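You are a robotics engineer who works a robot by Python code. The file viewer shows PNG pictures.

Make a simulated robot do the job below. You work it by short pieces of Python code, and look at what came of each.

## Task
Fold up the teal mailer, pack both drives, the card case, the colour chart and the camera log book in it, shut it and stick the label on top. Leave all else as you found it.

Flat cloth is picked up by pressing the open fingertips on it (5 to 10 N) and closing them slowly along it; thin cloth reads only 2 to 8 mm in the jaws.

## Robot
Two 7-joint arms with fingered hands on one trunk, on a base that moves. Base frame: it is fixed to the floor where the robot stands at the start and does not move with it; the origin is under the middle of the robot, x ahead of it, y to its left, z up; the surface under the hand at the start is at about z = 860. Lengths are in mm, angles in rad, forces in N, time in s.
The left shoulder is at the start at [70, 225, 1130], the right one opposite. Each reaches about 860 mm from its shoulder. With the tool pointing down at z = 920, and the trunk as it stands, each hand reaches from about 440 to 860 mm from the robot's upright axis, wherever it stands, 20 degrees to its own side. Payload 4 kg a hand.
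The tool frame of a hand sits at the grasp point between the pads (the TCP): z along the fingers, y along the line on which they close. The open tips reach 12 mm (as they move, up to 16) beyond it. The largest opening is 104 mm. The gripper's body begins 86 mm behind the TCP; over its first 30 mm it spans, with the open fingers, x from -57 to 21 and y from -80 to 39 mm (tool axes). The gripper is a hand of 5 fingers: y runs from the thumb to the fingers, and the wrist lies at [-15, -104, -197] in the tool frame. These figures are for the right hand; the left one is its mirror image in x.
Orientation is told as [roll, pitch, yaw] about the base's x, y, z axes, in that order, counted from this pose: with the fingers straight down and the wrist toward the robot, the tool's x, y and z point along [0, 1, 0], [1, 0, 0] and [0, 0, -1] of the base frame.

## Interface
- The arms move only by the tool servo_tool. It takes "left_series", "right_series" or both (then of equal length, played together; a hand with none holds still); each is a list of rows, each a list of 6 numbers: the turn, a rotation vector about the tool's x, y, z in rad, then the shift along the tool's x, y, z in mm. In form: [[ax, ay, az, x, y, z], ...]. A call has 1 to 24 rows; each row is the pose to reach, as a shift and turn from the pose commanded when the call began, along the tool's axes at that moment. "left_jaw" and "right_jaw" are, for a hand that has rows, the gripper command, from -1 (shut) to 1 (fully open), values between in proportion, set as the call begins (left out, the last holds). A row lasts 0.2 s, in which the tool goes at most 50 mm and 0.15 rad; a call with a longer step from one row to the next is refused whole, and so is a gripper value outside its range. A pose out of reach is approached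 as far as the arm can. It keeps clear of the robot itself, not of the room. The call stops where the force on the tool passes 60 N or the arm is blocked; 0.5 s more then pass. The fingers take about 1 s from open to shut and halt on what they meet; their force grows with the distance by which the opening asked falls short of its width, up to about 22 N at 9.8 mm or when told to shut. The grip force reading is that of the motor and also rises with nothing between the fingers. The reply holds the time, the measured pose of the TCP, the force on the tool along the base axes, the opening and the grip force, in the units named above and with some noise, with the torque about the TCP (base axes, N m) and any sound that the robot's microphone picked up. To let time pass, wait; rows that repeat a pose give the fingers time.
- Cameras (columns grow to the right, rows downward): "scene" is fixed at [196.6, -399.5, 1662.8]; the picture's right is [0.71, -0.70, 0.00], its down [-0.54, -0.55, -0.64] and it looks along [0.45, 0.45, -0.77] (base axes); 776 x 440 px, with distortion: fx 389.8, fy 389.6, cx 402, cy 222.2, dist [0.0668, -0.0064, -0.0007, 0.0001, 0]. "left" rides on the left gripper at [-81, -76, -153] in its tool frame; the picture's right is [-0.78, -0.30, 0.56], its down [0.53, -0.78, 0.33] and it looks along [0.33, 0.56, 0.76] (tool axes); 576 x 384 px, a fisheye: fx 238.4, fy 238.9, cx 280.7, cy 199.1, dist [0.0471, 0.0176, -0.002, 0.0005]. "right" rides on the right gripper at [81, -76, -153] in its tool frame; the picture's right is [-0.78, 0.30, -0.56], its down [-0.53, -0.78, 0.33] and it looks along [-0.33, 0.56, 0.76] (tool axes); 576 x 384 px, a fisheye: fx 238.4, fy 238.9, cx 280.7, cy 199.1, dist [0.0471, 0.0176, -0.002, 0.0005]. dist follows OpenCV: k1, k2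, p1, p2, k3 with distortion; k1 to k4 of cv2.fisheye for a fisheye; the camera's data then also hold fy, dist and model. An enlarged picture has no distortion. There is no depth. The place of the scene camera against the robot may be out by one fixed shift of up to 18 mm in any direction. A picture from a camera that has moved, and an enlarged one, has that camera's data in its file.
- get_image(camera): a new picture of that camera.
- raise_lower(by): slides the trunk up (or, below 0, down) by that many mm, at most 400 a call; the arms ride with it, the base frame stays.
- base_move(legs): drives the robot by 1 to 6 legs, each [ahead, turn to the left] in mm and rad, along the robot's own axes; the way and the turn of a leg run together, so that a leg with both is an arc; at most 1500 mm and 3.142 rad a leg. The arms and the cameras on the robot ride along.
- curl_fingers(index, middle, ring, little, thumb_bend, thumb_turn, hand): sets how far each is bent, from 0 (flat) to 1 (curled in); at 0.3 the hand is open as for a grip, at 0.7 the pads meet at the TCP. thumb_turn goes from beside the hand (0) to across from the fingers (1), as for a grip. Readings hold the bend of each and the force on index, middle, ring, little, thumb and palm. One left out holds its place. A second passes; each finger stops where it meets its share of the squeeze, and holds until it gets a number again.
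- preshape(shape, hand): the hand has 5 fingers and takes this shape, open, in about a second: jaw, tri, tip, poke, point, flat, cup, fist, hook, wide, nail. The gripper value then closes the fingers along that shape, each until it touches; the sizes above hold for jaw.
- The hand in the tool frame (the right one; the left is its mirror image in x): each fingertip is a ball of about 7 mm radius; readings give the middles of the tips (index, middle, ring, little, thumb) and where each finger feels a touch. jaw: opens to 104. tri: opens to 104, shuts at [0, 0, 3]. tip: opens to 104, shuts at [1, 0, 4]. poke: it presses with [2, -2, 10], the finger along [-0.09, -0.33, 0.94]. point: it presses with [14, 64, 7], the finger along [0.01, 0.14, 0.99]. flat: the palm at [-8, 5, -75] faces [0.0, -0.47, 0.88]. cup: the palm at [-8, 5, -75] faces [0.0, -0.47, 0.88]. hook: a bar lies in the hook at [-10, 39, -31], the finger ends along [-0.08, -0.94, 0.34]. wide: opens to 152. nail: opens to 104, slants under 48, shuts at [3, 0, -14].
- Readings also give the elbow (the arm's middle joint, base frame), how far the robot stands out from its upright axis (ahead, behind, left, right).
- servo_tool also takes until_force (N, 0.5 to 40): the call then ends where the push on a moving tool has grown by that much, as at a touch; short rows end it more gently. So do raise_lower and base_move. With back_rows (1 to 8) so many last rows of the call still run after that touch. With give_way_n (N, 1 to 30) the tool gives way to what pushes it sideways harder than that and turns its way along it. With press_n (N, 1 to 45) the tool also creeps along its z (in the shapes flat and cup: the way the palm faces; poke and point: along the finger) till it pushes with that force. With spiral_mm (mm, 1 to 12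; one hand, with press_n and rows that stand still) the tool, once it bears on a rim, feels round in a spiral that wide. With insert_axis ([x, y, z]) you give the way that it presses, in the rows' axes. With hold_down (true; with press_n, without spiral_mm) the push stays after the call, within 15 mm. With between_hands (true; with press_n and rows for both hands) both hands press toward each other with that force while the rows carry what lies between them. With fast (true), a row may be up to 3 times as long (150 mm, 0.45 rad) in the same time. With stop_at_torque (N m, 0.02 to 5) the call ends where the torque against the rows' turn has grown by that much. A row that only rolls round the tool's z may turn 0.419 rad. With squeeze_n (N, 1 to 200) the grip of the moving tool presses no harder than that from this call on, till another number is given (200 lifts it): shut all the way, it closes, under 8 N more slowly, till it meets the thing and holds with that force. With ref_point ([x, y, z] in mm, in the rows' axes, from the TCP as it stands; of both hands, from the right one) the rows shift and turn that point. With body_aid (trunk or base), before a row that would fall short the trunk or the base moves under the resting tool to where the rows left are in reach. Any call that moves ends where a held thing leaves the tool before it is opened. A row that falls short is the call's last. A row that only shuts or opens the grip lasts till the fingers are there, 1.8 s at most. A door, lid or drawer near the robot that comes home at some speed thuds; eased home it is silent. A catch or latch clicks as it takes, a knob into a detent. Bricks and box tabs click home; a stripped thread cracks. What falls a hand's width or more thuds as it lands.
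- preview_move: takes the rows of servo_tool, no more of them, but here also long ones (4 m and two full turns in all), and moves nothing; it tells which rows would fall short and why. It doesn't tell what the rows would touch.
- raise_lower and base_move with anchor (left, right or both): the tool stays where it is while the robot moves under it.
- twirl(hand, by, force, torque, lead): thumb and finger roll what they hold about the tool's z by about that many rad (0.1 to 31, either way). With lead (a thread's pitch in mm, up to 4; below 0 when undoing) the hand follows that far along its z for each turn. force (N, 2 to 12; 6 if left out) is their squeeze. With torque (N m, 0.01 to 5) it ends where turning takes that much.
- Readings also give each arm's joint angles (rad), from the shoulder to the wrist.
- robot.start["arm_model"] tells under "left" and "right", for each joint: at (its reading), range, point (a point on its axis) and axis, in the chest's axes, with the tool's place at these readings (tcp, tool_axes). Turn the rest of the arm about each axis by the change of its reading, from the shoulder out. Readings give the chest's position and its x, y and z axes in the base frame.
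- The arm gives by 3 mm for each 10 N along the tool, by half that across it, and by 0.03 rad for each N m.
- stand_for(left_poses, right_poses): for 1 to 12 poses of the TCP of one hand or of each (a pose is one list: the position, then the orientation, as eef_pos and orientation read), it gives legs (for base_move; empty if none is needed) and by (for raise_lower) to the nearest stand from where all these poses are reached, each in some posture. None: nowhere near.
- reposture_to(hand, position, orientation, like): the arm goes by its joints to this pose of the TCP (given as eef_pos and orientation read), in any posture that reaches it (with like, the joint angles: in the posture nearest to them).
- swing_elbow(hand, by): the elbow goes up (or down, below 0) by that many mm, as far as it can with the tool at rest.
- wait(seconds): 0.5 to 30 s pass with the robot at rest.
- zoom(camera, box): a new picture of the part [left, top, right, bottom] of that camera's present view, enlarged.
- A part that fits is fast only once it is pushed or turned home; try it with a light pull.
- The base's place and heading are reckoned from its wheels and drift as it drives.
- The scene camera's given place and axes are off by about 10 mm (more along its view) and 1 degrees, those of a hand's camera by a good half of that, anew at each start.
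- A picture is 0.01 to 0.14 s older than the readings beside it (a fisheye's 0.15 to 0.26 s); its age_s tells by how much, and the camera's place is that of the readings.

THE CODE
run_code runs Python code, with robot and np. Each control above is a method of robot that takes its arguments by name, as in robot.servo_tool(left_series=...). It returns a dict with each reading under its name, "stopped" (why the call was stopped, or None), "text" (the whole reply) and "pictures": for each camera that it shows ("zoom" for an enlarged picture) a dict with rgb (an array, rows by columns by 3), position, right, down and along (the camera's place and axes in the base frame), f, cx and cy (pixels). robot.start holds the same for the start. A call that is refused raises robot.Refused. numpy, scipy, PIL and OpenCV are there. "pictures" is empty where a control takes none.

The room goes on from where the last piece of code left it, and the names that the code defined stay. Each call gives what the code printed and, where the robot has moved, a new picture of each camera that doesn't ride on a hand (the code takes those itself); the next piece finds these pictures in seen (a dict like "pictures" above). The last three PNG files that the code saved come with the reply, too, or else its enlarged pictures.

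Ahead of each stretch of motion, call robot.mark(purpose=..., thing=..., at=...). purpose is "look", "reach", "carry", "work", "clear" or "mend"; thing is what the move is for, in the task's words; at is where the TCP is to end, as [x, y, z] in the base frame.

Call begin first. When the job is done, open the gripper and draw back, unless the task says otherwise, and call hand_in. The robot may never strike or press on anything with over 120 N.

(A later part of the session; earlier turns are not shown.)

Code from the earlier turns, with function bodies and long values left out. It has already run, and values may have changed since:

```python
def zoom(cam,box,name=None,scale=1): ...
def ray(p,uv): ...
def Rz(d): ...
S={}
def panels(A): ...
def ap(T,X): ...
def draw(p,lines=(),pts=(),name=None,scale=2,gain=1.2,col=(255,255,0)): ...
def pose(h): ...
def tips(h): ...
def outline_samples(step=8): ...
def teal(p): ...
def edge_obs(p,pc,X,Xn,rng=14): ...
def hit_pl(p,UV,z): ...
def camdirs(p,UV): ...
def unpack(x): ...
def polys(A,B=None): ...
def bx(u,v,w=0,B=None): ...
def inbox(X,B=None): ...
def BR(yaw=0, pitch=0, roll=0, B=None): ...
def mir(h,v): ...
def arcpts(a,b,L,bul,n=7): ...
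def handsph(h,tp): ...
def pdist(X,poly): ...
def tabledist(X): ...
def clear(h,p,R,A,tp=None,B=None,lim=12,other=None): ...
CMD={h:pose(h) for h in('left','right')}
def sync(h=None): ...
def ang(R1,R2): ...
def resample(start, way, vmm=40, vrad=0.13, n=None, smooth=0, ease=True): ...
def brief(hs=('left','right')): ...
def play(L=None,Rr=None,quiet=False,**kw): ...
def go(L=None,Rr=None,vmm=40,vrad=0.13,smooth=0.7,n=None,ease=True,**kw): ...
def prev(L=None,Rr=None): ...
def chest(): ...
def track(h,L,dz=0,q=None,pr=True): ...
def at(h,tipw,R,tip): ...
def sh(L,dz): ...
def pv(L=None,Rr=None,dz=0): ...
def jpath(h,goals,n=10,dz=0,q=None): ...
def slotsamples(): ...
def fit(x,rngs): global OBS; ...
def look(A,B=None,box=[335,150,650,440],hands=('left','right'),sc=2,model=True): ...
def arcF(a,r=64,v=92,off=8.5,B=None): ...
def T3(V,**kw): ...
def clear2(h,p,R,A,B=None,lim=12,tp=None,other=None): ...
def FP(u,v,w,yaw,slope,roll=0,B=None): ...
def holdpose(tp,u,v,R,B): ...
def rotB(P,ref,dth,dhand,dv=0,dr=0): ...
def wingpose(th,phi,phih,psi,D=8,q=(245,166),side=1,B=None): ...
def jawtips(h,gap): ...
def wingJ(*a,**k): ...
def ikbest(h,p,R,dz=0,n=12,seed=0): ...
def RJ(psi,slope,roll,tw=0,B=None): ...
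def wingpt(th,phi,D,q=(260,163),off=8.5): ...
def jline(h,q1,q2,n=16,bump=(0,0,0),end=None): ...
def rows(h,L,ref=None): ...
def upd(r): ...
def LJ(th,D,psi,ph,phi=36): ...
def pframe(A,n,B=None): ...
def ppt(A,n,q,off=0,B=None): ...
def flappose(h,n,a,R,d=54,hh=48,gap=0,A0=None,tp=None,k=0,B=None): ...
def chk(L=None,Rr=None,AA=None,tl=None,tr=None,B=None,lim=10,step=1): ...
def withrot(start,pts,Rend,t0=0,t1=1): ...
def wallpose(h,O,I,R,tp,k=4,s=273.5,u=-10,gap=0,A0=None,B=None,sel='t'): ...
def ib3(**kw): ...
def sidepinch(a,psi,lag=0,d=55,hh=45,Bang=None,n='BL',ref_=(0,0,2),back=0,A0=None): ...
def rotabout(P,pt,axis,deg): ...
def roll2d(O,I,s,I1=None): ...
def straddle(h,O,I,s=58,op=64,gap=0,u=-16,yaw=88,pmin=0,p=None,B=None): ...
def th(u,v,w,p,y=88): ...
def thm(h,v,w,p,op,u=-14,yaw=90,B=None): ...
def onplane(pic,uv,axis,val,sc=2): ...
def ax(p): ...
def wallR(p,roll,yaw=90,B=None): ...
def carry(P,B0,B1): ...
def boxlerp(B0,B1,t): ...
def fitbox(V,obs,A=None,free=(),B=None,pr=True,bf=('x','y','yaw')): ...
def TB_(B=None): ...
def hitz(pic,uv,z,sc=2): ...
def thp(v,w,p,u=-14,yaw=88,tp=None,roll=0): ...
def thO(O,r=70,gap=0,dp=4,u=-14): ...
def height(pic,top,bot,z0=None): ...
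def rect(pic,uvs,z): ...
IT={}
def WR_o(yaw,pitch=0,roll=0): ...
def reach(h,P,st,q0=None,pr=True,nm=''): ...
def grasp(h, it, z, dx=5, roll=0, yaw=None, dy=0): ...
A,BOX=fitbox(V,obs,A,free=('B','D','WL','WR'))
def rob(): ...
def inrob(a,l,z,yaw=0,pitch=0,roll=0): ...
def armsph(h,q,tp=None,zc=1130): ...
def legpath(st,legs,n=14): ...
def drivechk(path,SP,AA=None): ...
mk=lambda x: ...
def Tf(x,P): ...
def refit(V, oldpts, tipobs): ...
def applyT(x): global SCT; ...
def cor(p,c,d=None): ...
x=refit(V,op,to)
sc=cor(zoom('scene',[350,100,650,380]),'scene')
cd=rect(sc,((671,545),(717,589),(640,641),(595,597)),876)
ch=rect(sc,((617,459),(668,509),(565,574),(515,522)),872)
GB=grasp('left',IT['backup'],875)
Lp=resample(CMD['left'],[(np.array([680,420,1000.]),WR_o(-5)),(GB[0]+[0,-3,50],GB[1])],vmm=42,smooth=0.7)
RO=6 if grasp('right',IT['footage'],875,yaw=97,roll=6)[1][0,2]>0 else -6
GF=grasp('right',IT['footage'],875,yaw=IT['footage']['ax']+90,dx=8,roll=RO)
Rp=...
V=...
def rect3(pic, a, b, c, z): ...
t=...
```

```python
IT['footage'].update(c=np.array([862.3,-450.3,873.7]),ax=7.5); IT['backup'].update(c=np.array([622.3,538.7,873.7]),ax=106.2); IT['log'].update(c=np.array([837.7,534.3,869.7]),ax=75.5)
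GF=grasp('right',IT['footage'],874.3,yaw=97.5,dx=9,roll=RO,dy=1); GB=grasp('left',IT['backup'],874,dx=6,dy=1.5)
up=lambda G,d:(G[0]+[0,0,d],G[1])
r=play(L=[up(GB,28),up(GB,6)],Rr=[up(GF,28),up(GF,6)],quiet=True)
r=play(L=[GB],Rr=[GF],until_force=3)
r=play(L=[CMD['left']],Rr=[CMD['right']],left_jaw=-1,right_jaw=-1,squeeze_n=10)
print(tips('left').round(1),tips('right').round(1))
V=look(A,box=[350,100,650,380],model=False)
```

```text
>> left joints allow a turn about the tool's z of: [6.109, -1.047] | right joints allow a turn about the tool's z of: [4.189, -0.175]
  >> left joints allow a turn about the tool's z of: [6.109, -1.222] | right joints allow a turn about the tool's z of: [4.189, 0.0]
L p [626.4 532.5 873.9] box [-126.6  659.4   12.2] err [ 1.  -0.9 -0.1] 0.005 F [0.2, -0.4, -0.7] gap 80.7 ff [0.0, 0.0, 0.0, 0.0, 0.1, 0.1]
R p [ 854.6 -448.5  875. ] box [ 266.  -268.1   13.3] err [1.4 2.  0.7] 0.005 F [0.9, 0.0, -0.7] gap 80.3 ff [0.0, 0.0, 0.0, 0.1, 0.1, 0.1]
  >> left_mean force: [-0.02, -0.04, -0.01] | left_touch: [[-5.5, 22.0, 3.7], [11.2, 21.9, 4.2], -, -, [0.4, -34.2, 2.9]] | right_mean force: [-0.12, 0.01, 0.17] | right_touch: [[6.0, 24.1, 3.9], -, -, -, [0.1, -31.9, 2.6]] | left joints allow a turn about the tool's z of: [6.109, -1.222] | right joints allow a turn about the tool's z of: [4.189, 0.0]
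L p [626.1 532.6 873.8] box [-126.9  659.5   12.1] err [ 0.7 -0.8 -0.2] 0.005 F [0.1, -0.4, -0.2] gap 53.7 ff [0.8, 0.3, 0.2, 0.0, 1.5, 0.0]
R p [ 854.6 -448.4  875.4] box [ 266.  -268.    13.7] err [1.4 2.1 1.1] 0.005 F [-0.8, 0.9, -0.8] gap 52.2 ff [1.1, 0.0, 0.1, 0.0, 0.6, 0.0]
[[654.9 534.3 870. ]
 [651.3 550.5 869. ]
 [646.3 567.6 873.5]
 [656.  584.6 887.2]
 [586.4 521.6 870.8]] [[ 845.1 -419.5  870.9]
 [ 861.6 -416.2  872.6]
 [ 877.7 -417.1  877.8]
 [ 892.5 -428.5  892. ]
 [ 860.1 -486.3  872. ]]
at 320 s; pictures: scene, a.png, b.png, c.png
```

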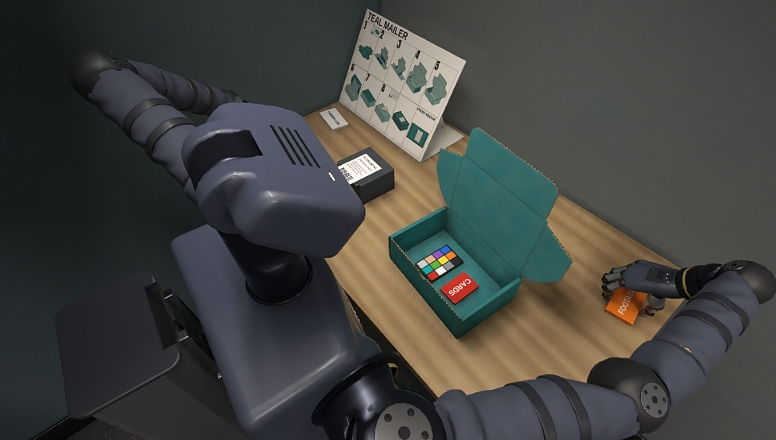

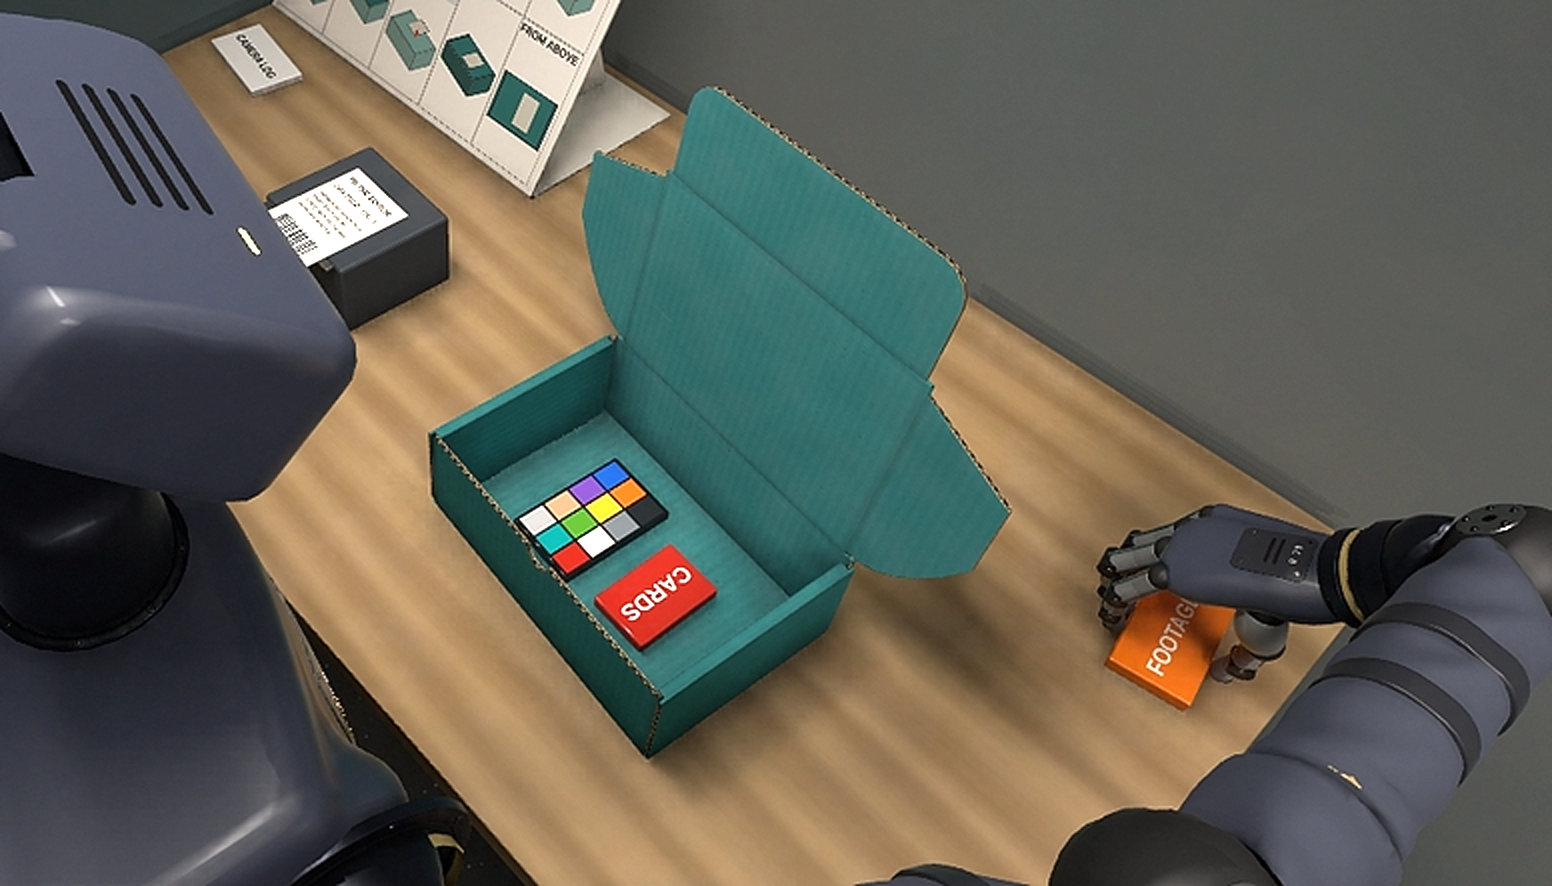

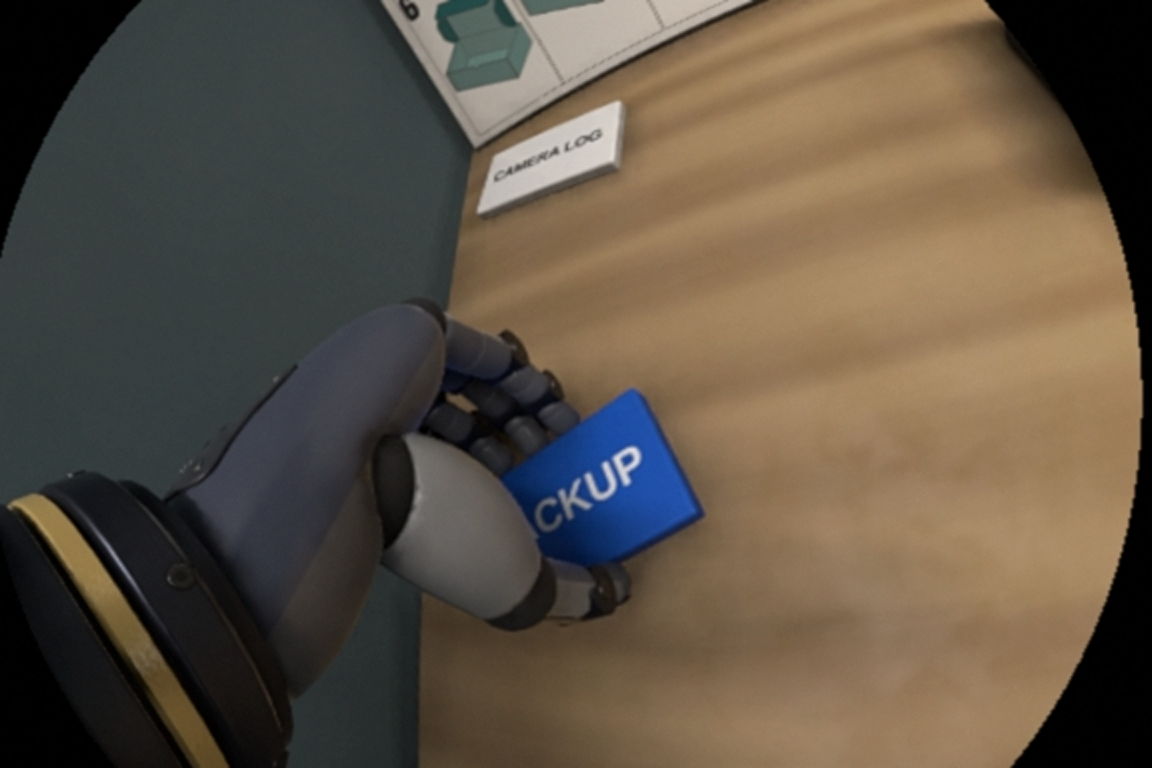

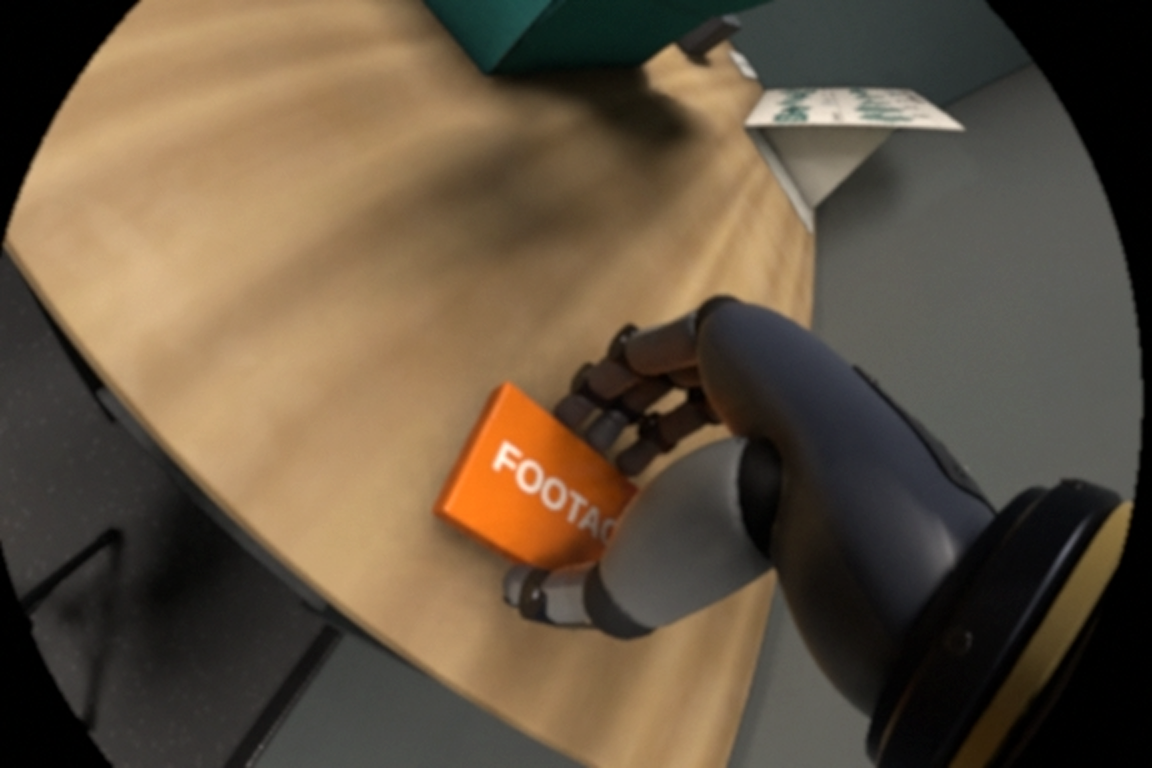

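```python
r=upd(robot.get_image(camera='left')); brief(); print(r.get('left_touch'),r.get('right_touch'))
print(tips('left').round(1),tips('right').round(1))
print(S['left_joint angles'],S['left_elbow'])
```

```text
L p [626.1 532.6 873.8] box [-126.9  659.5   12.1] err [ 0.7 -0.8 -0.2] 0.005 F [0.1, -0.4, -0.2] gap 53.7 ff [0.8, 0.3, 0.2, 0.0, 1.5, 0.0]
R p [ 854.6 -448.4  875.4] box [ 266.  -268.    13.7] err [1.4 2.1 1.1] 0.005 F [-0.8, 0.9, -0.8] gap 52.2 ff [1.1, 0.0, 0.1, 0.0, 0.6, 0.0]
None None
[[654.9 534.3 870. ]
 [651.3 550.5 869. ]
 [646.3 567.6 873.5]
 [656.  584.6 887.2]
 [586.4 521.6 870.8]] [[ 845.1 -419.5  870.9]
 [ 861.6 -416.2  872.6]
 [ 877.7 -417.1  877.8]
 [ 892.5 -428.5  892. ]
 [ 860.1 -486.3  872. ]]
[0.661, 2.152, -1.484, 1.717, -0.733, 0.223, 2.677] [311.2, 406.3, 1268.8]
at 320 s; pictures: none, as the robot has not moved
```

```python
pR,RR=CMD['right']; pL,RL=CMD['left']
Rb=Rz(BOX['yaw']+90-97.5)@RR   # same lean, turned to the box
TF_=(bx(-11,-39,0)*[1,1,0]+[0,0,898],Rb)
wayR=[(pR+[-5,0,50],RR),(bx(90,-292,112),Rz(-8)@RR),(bx(-18,-215,136),Rb),(bx(-13,-65,134),Rb),(TF_[0]+[0,0,58],Rb),TF_]
Rp=resample(CMD['right'],wayR,vmm=40,smooth=0.6)
Lw=(bx(-15,250,148),BR(-65))
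wayL=[(pL+[0,-8,70],RL),(np.array([630,400,1005.]),WR_o(-12)),Lw]
Lp=resample(CMD['left'],wayL,vmm=40,smooth=0.7,n=len(Rp))
print(len(Rp),[inbox(x[0]).round().tolist() for x in Rp])
chk(L=Lp,Rr=Rp,tl=jawtips('left',54),tr=jawtips('right',54),lim=22)
pv(L=Lp,Rr=Rp)
TB1=(bx(-2.5,41,0)*[1,1,0]+[0,0,892],BR(-90))
q=track('left',Lp[::3]+[Lw,(bx(-5,100,135),BR(-85)),(TB1[0]+[0,0,70],TB1[1]),TB1]); q=track('right',Rp[::3]+[TF_])
```

```text
17 [[262.0, -271.0, 31.0], [247.0, -273.0, 60.0], [216.0, -277.0, 75.0], [179.0, -281.0, 86.0], [142.0, -286.0, 97.0], [106.0, -288.0, 107.0], [72.0, -277.0, 116.0], [41.0, -257.0, 123.0], [10.0, -234.0, 130.0], [-11.0, -208.0, 134.0], [-16.0, -172.0, 135.0], [-15.0, -134.0, 135.0], [-14.0, -95.0, 133.0], [-13.0, -63.0, 122.0], [-11.0, -44.0, 93.0], [-11.0, -39.0, 56.0], [-11.0, -39.0, 36.0]]
0 [('L', [-127.0, 658.0, 29.0], {'table': ('mT', 19)}), ('R', [262.0, -271.0, 31.0], {'table': ('iT', 21)})]
15 [('R', [-11.0, -39.0, 56.0], {'SR': ('t5', 22), 'IR': ('t5', 22)})]
16 [('R', [-11.0, -39.0, 36.0], {'SR': ('t4', 21), 'IR': ('t4', 21)})]
every row is in reach
  q [ 0.3   2.23 -1.36  1.74  0.42  0.21  1.7 ] e 0 0.00 margin 0.34 elbow [  19.  498. 1316.] wrist [ 158.  658. 1089.]
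  q [ 0.19  2.46 -1.27  1.86  0.52  0.39  1.6 ] e 0 0.00 margin 0.11 elbow [  30.  448. 1378.] wrist [ 164.  627. 1162.]
  q [ 0.34  2.53 -1.14  2.01  0.13  0.5   1.77] e 7 0.02 margin 0.04 elbow [  -8.  430. 1384.] wrist [ 187.  578. 1193.]
  q [ 0.41  2.5  -0.96  2.14 -0.12  0.56  1.87] e 0 0.00 margin 0.07 elbow [ -20.  437. 1375.] wrist [ 224.  525. 1204.]
  q [ 0.37  2.37 -0.7   2.21 -0.32  0.62  1.98] e 0 0.00 margin 0.20 elbow [   2.  464. 1355.] wrist [ 274.  466. 1205.]
  q [ 0.12  2.24 -0.28  2.22 -0.41  0.68  2.03] e 0 0.00 margin 0.30 elbow [  66.  487. 1339.] wrist [ 332.  397. 1207.]
  q [ 0.05  2.23 -0.19  2.21 -0.42  0.69  2.03] e 0 0.00 margin 0.30 elbow [  80.  488. 1337.] wrist [ 342.  385. 1207.]
  q [-0.49  2.45  0.43  2.2  -0.3   0.54  1.99] e 0 0.00 margin 0.12 elbow [ 207.  430. 1358.] wrist [ 390.  240. 1194.]
  q [-0.73  2.53  0.63  2.16 -0.42  0.44  2.11] e 5 0.03 margin 0.04 elbow [ 266.  406. 1333.] wrist [ 403.  187. 1160.]
  q [-0.9   2.53  0.57  2.16 -0.47  0.27  2.03] e 14 0.08 margin 0.04 elbow [ 297.  407. 1294.] wrist [ 404.  198. 1091.]
  q [ 1.31  0.41 -0.89  0.59  1.62 -1.71 -1.76] e 0 0.00 margin 0.29 elbow [ 372. -341. 1070.] wrist [ 682. -335. 1090.]
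  q [ 1.24  0.78 -0.97  1.29  1.86 -1.62 -1.36] e 0 0.00 margin 0.39 elbow [ 307. -445. 1069.] wrist [ 592. -348. 1146.]
  q [ 1.16  1.09 -0.92  1.82  1.96 -1.47 -1.04] e 0 0.00 margin 0.54 elbow [ 228. -510. 1081.] wrist [ 475. -347. 1175.]
  q [ 1.19  1.15 -0.92  2.23  1.89 -1.3  -0.58] e 0 0.00 margin 0.28 elbow [ 211. -520. 1093.] wrist [ 377. -278. 1194.]
  q [ 1.36  0.82 -1.13  2.25  1.66 -1.23 -0.21] e 0 0.00 margin 0.27 elbow [ 305. -453. 1096.] wrist [ 373. -166. 1193.]
  q [ 1.22  0.65 -1.27  2.2   1.36 -1.14 -0.13] e 0 0.00 margin 0.32 elbow [ 330. -410. 1050.] wrist [ 375. -110. 1115.]
  q [ 1.16  0.65 -1.28  2.19  1.31 -1.13 -0.15] e 0 0.00 margin 0.32 elbow [ 324. -410. 1034.] wrist [ 375. -109. 1096.]
at 320 s; pictures: scene
```

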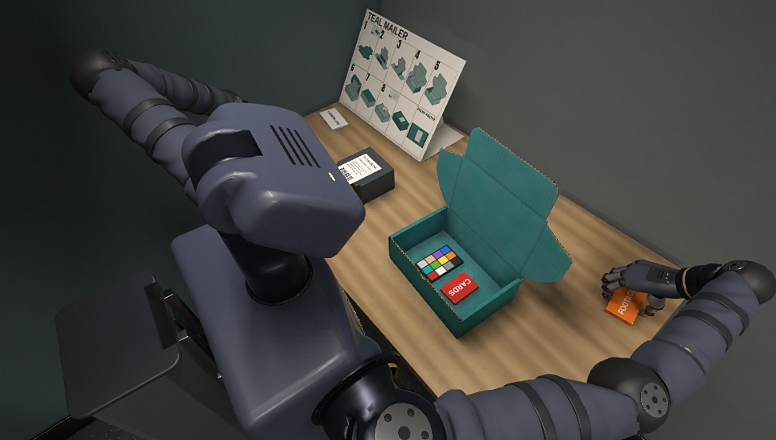

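```python
for nm,way in(('a',wayL+[(bx(-5,100,135),BR(-85)),(TB1[0]+[0,0,70],TB1[1]),TB1]),
              ('b',[(pL+[8,-8,70],WR_o(8)),(np.array([690,410,1000.]),WR_o(-45)),(bx(-5,270,140),BR(-88)),(bx(-5,90,135),BR(-90)),(TB1[0]+[0,0,70],TB1[1]),TB1])):
    LL=resample(CMD['left'],way,vmm=45,vrad=0.15,smooth=0.7,n=None); print(nm,len(LL)); t=prev(LL[-24:] if len(LL)>24 else LL,None); print(t)
    q=track('left',LL[::3]+[TB1])
```

```text
a 20
every row is in reach
left fingertips at the last pose, as now bent (base frame): [[633.0, -125.0, 887.0], [650.0, -129.0, 887.0], [667.0, -131.0, 891.0], [678.0, -148.0, 904.0], [651.0, -58.0, 888.0]]
  q [ 0.29  2.24 -1.35  1.74  0.41  0.22  1.71] e 0 0.00 margin 0.33 elbow [  20.  496. 1320.] wrist [ 158.  657. 1093.]
  q [ 0.23  2.5  -1.23  1.92  0.41  0.42  1.63] e 0 0.00 margin 0.07 elbow [  19.  438. 1385.] wrist [ 169.  612. 1176.]
  q [ 0.39  2.53 -1.04  2.09 -0.02  0.54  1.82] e 1 0.00 margin 0.04 elbow [ -18.  430. 1382.] wrist [ 207.  546. 1203.]
  q [ 0.38  2.39 -0.73  2.21 -0.29  0.61  1.96] e 0 0.00 margin 0.18 elbow [  -1.  460. 1358.] wrist [ 269.  472. 1205.]
  q [ 0.04  2.25 -0.19  2.23 -0.41  0.66  2.03] e 0 0.00 margin 0.29 elbow [  81.  485. 1341.] wrist [ 340.  380. 1206.]
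  q [-0.44  2.42  0.36  2.22 -0.31  0.54  1.99] e 0 0.00 margin 0.15 elbow [ 194.  439. 1357.] wrist [ 384.  256. 1193.]
  q [-0.85  2.53  0.59  2.17 -0.46  0.32  2.06] e 10 0.06 margin 0.04 elbow [ 287.  407. 1308.] wrist [ 403.  195. 1112.]
  q [-0.9   2.53  0.57  2.16 -0.47  0.27  2.03] e 14 0.08 margin 0.04 elbow [ 297.  407. 1294.] wrist [ 404.  198. 1091.]
b 22
every row is in reach
left fingertips at the last pose, as now bent (base frame): [[633.0, -125.0, 887.0], [650.0, -129.0, 887.0], [667.0, -131.0, 891.0], [678.0, -148.0, 904.0], [651.0, -58.0, 888.0]]
  q [ 0.3   2.23 -1.35  1.72  0.37  0.25  1.72] e 0 0.00 margin 0.34 elbow [  19.  498. 1316.] wrist [ 159.  662. 1093.]
  q [ 0.22  2.34 -1.21  1.68  0.28  0.58  1.62] e 0 0.00 margin 0.23 elbow [  31.  476. 1349.] wrist [ 186.  666. 1159.]
  q [ 0.31  2.26 -1.01  1.63 -0.08  0.84  1.66] e 0 0.00 margin 0.31 elbow [  20.  491. 1328.] wrist [ 238.  660. 1186.]
  q [ 0.38  2.16 -0.78  1.76 -0.36  1.    1.7 ] e 0 0.00 margin 0.40 elbow [  19.  507. 1302.] wrist [ 297.  596. 1198.]
  q [ 0.17  2.05 -0.34  1.96 -0.51  1.04  1.77] e 0 0.00 margin 0.52 elbow [  64.  521. 1284.] wrist [ 359.  479. 1199.]
  q [-0.32  2.17  0.22  2.1  -0.45  0.87  1.84] e 0 0.00 margin 0.39 elbow [ 148.  495. 1312.] wrist [ 396.  345. 1197.]
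  q [-0.59  2.5   0.51  2.18 -0.29  0.53  1.94] e 0 0.00 margin 0.07 elbow [ 235.  415. 1351.] wrist [ 400.  216. 1180.]
  q [-0.9   2.53  0.57  2.16 -0.45  0.27  2.01] e 14 0.08 margin 0.04 elbow [ 296.  407. 1295.] wrist [ 404.  199. 1091.]
  q [-0.9   2.53  0.57  2.16 -0.47  0.27  2.03] e 14 0.08 margin 0.04 elbow [ 297.  407. 1295.] wrist [ 404.  198. 1091.]
at 320 s; pictures: scene
```

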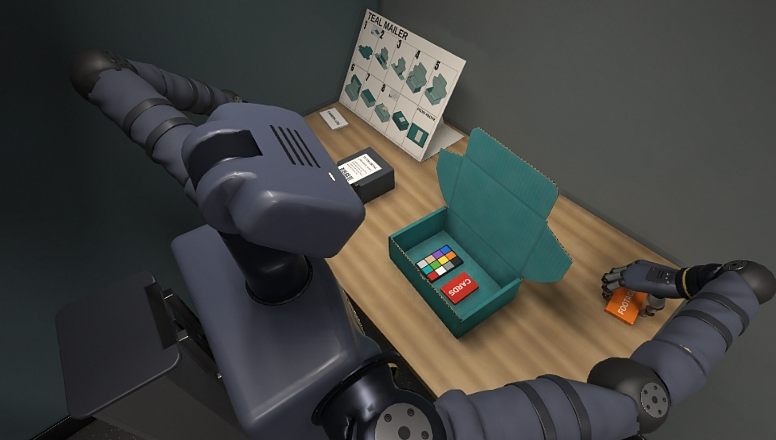

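```python
Lw=(bx(-8,265,142),BR(-88))
Lp=resample(CMD['left'],[(pL+[6,-6,70],WR_o(10)),(np.array([685,410,1003.]),WR_o(-42)),Lw],vmm=40,smooth=0.7,n=len(Rp)); print(len(Lp))
chk(L=Lp,Rr=Rp,tl=jawtips('left',54),tr=jawtips('right',54),lim=18)
t=prev(Lp,Rp); print(t[:40])
if 'every row is in reach' in t:
    robot.mark(purpose='carry',thing='both drives',at=(TF_[0]-[0,0,7]).round().tolist())
    r=play(L=Lp,Rr=Rp)
    print(S['left_joint angles'],S['left_elbow'])
    V=look(A,box=[350,100,650,380],model=False)
```

```text
18
Traceback (most recent call last):
  File "code214", line 4, in <module>
    t=prev(Lp,Rp); print(t[:40])
  File "code18", line 115, in prev
    return robot.preview_move(**a)['text']
           ~~~~~~~~~~~~~~~~~~^^^^^
Refused: give rows for one hand, or as many for the one as for the other
at 320 s; pictures: none, as the robot has not moved
```

```python
Rp=resample(CMD['right'],wayR,vmm=40,smooth=0.6,n=len(Lp))
t=prev(Lp,Rp); print(t[:40])
if 'every row is in reach' in t:
    robot.mark(purpose='carry',thing='both drives',at=(TF_[0]-[0,0,7]).round().tolist())
    r=play(L=Lp,Rr=Rp)
    print(S['left_joint angles'],S['left_elbow'])
    V=look(A,box=[350,100,650,380],model=False)
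```

```text
every row is in reach
left fingertips at
  >> left_touch: [[-5.4, 22.9, 4.3], [9.6, 24.0, 3.5], [26.8, 23.1, 4.4], -, [0.2, -32.8, 3.0]] | right_touch: [[6.0, 23.3, 4.1], [-11.2, 25.1, 5.1], [-31.4, 23.6, 7.7], -, [0.6, -32.9, 3.1]] | left joints allow a turn about the tool's z of: [3.84, -0.698] | right joints allow a turn about the tool's z of: [1.396, -3.316]
L p [ 677.6  121.3 1002.1] box [ -5.8 263.  140.4] err [ 1.8 -2.3 -1.6] 0.004 F [-0.5, 0.2, -0.7] gap 48.8 ff [4.8, 4.1, 0.7, 0.0, 9.6, 0.1]
R p [ 621.5 -174.9  898.6] box [-10.5 -38.4  36.9] err [0.6 0.5 0.6] 0.004 F [0.0, -0.2, -0.7] gap 47.4 ff [6.3, 3.4, 0.9, 0.0, 10.7, 0.1]
[0.84, 1.384, -0.557, 2.023, -1.045, 1.485, 2.255] [478.2, 409.5, 1102.2]
at 324 s; pictures: scene, a.png, b.png, c.png
```

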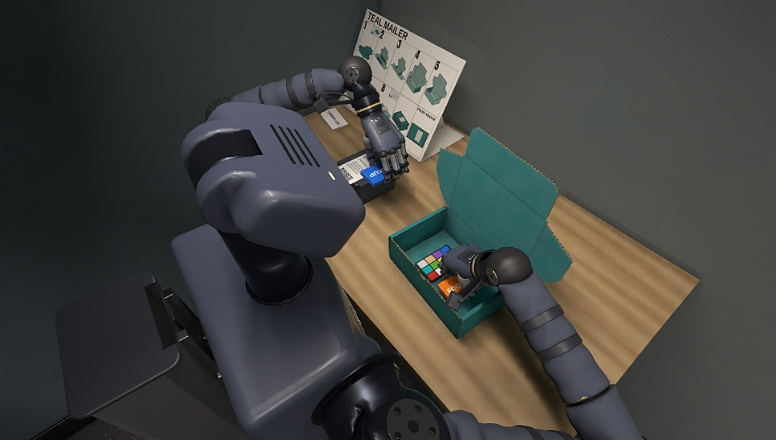

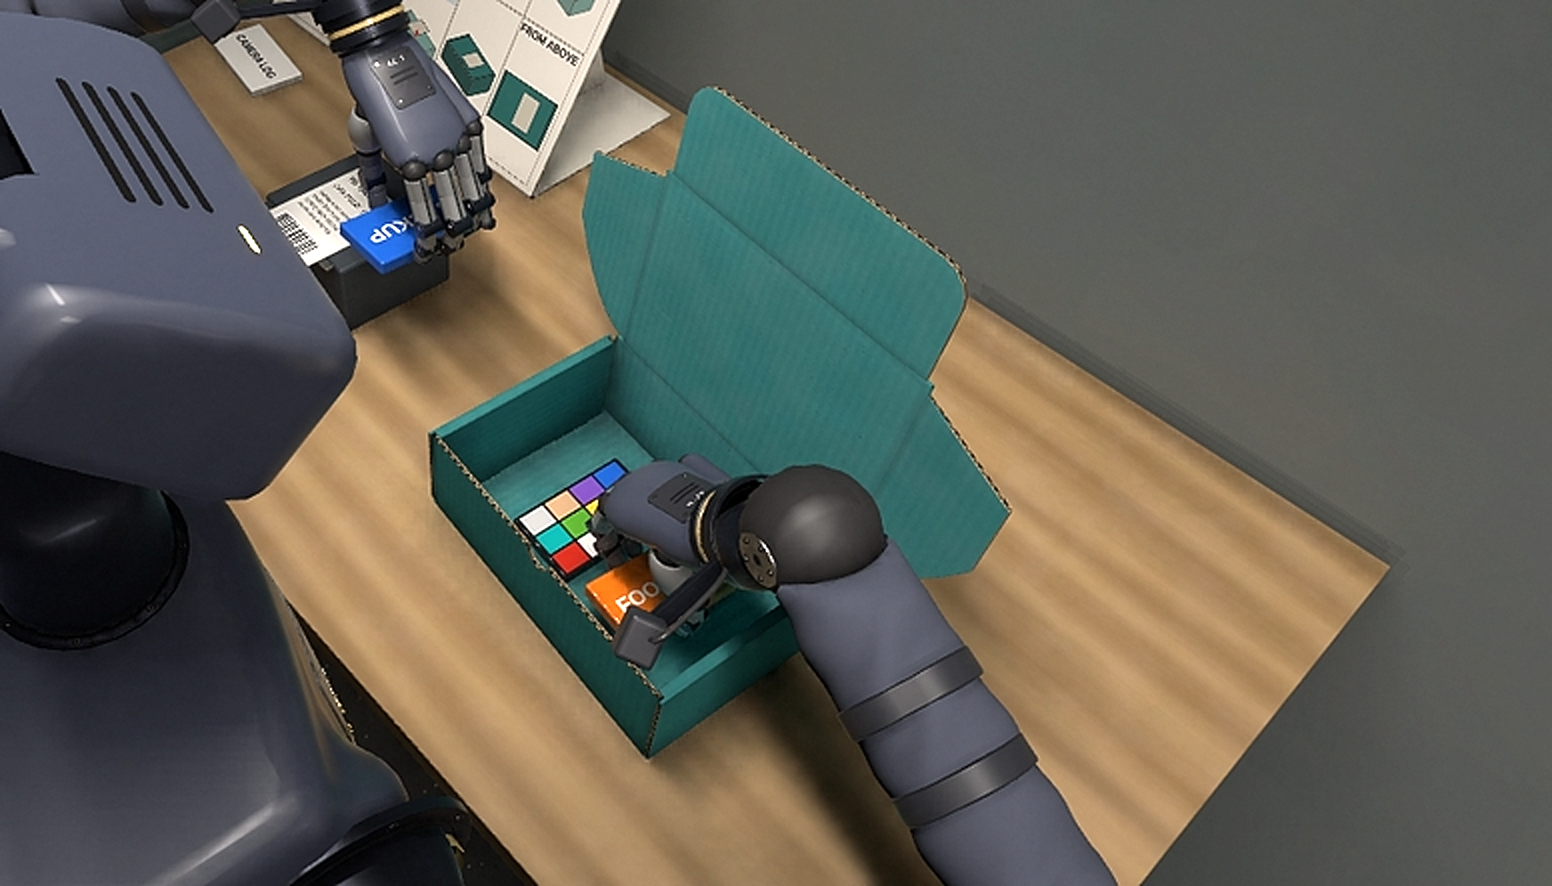

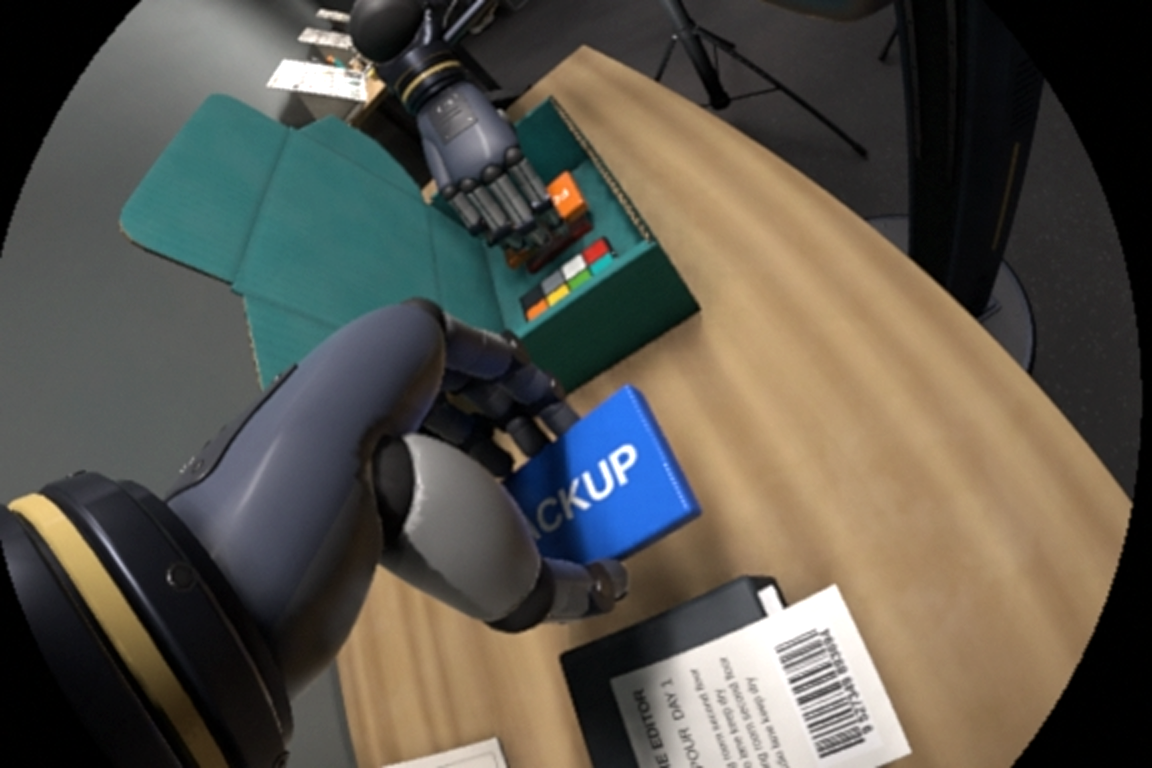

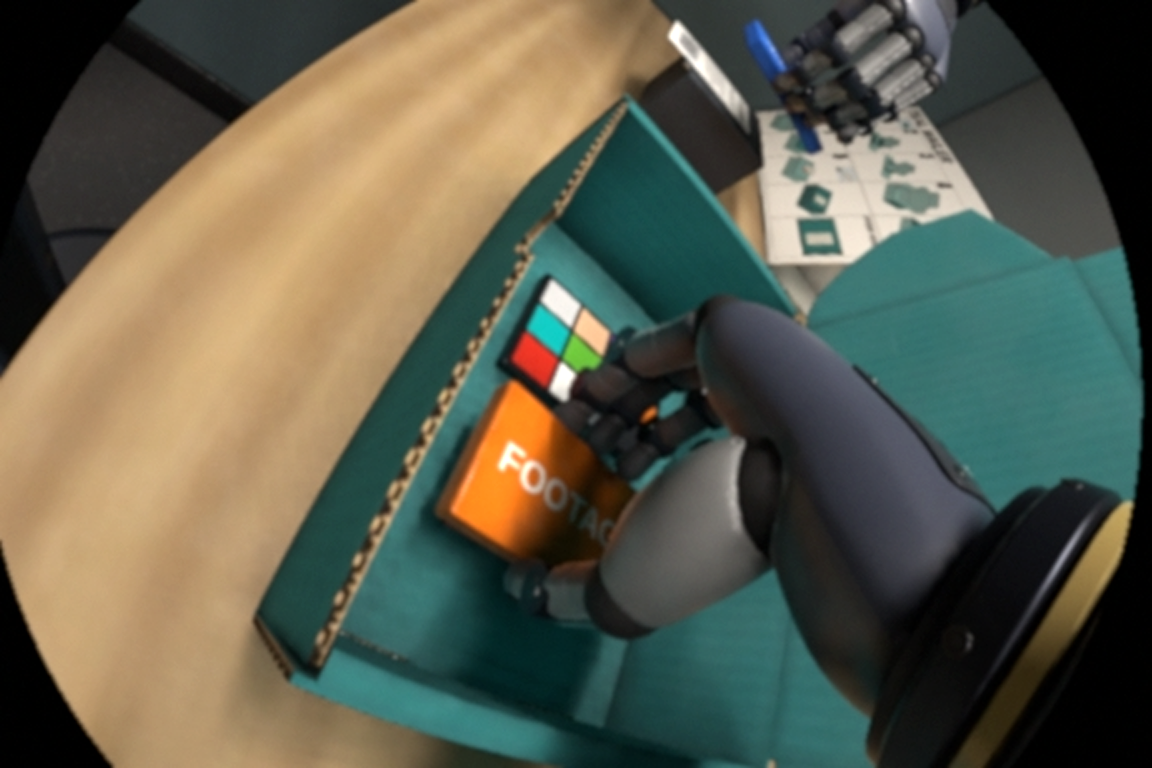

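```python
robot.mark(purpose='carry',thing='footage drive',at=(TF_[0]-[0,0,8]).round().tolist())
r=play(Rr=[(TF_[0]-[0,0,d],TF_[1]) for d in(4,8,11,14)],until_force=2.5)
```

```text
>> left_touch: [[-6.2, 22.8, 3.7], [9.6, 21.8, 3.2], [25.5, 21.7, 4.5], -, [-1.1, -33.3, 3.0]] | right_touch: [[5.5, 23.7, 3.8], [-10.7, 23.9, 4.0], [-29.0, 23.4, 6.5], -, [0.4, -32.0, 2.8]] | right joints allow a turn about the tool's z of: [1.396, -3.316] | stopped in row 4 (right hand): the force on the tool changed by as much as was asked; the commanded pose now lies on the row's line, as far along as the tool got
STOPPED: stopped in row 4 (right hand): the force on the tool changed by as much as was asked; the commanded pose now lies on the row's line, as far along as the tool got
R p [ 621.8 -174.1  889.8] box [-10.3 -37.6  28.1] err [0. 0. 0.] 0.0 F [-0.9, 0.5, 0.3] gap 47.8 ff [6.0, 3.5, 2.4, 0.0, 10.6, 0.1]
at 326 s; pictures: scene
```

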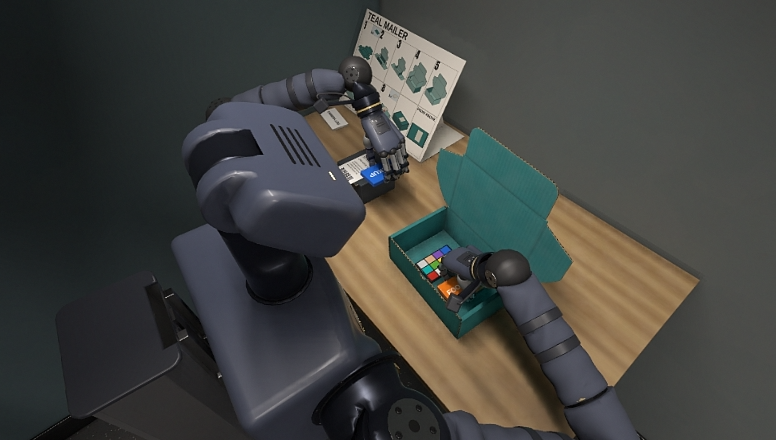

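```python
pR,RR=CMD['right']
Rpark=(bx(-10,-245,145),BR(80))
Rp=resample((pR,RR),[(pR+[0,0,105],RR),Rpark],vmm=42,smooth=0.7)
TB1=(bx(-3,41,0)*[1,1,0]+[0,0,894],BR(-90))
Lp0=resample(CMD['left'],[(bx(-6,70,136),BR(-90)),(TB1[0]+[0,0,62],TB1[1]),TB1],vmm=40,smooth=0.6)
Lp=[CMD['left']]*3+Lp0
n=len(Lp); Rp=Rp+[Rp[-1]]*(n-len(Rp))
chk(L=Lp,Rr=Rp,tl=jawtips('left',66),tr=jawtips('right',64),lim=20)
t=prev(Lp,Rp); print(t[:40]); q=track('left',Lp[3::2]+[TB1])
if 'every row is in reach' in t:
    robot.mark(purpose='clear',thing='footage drive',at=Rpark[0].round().tolist())
    r=play(Rr=[(pR+[0,0,0.5],RR)],right_jaw=0.22)
    robot.mark(purpose='carry',thing='backup drive',at=(TB1[0]-[0,0,9]).round().tolist())
    r=play(L=Lp,Rr=Rp)
    print(S['left_joint angles'],S['left_elbow'])
    if not r['stopped']: r=play(L=[(TB1[0]-[0,0,d],TB1[1]) for d in(4,8,11,13)],until_force=2.5)
    V=look(A,box=[350,100,650,380],model=False)
```

```text
0 [('R', [-10.0, -38.0, 48.0], {'SR': ('t5', 20), 'IR': ('t5', 20)})]
10 [('L', [-3.0, 41.0, 51.0], {'SL': ('t5', 16), 'IL': ('t5', 16)})]
11 [('L', [-3.0, 41.0, 32.0], {'FL': ('t5', 20), 'SL': ('t4', 16), 'IL': ('t5', 16)})]
every row is in reach
left fingertips at
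  q [ 1.19  1.41 -0.95  2.06 -1.01  1.39  2.27] e 0 0.00 margin 0.45 elbow [ 139.  548. 1125.] wrist [ 392.  384. 1201.]
  q [ 1.47  1.25 -1.25  2.15 -1.09  1.26  2.48] e 0 0.00 margin 0.36 elbow [ 191.  532. 1133.] wrist [ 395.  307. 1198.]
  q [ 1.63  1.05 -1.44  2.18 -1.17  1.11  2.67] e 0 0.00 margin 0.33 elbow [ 251.  501. 1152.] wrist [ 398.  231. 1194.]
  q [ 1.53  0.91 -1.5   2.17 -1.36  1.    2.79] e 0 0.00 margin 0.22 elbow [ 289.  473. 1133.] wrist [ 401.  183. 1148.]
  q [ 1.28  0.88 -1.4   2.16 -1.54  1.02  2.78] e 0 0.00 margin 0.23 elbow [ 286.  467. 1078.] wrist [ 402.  179. 1091.]
  q [ 1.23  0.88 -1.35  2.16 -1.55  1.04  2.78] e 0 0.00 margin 0.23 elbow [ 285.  466. 1069.] wrist [ 402.  179. 1091.]
  >> left_touch: [[-5.8, 22.9, 3.9], [11.3, 22.0, 4.0], [27.2, 21.6, 3.4], -, [-1.2, -33.6, 2.4]] | right joints allow a turn about the tool's z of: [1.396, -3.316]
R p [ 621.9 -174.1  889.7] box [-10.2 -37.6  28. ] err [ 0.1  0.  -0.6] 0.005 F [0.9, -0.3, 0.7] gap 63.8 ff [0.1, 0.0, 0.0, 0.0, 0.0, 0.1]
  >> left_touch: [[-7.2, 23.1, 3.8], [10.9, 22.8, 4.6], [27.0, 22.1, 4.0], -, [-0.7, -32.6, 2.2]] | left joints allow a turn about the tool's z of: [5.934, -0.175] | right joints allow a turn about the tool's z of: [0.873, -2.967]
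L p [644.9 -97.8 892.9] box [-0.6 41.6 31.2] err [ 2.5  0.1 -1.1] 0.01 F [0.1, 0.0, -0.7] gap 48.3 ff [3.9, 4.3, 1.1, 0.1, 9.4, 0.0]
R p [ 585.7 -379.4 1007.5] box [ -10.8 -246.   145.8] err [-0.9 -0.9  0.8] 0.007 F [0.5, 0.9, -0.4] gap 63.6 ff [0.0, 0.0, 0.0, 0.1, 0.0, 0.1]
[0.899, 0.775, -0.944, 2.155, -1.676, 1.309, 2.768] [594.5, 285.8, 995.6]
  >> left_touch: [[-6.1, 22.4, 3.1], [9.7, 21.7, 4.1], [27.4, 22.5, 1.8], -, [-1.7, -34.3, 3.4]] | left joints allow a turn about the tool's z of: [5.934, -0.175] | stopped in row 4 (left hand): the force on the tool changed by as much as was asked; the commanded pose now lies on the row's line, as far along as the tool got
STOPPED: stopped in row 4 (left hand): the force on the tool changed by as much as was asked; the commanded pose now lies on the row's line, as far along as the tool got
L p [645.2 -99.  885.4] box [-0.1 40.4 23.7] err [0. 0. 0.] 0.0 F [0.7, -0.3, 0.6] gap 48.4 ff [4.1, 4.7, 1.6, 0.0, 10.0, 0.0]
at 332 s; pictures: scene, a.png, b.png, c.png
```

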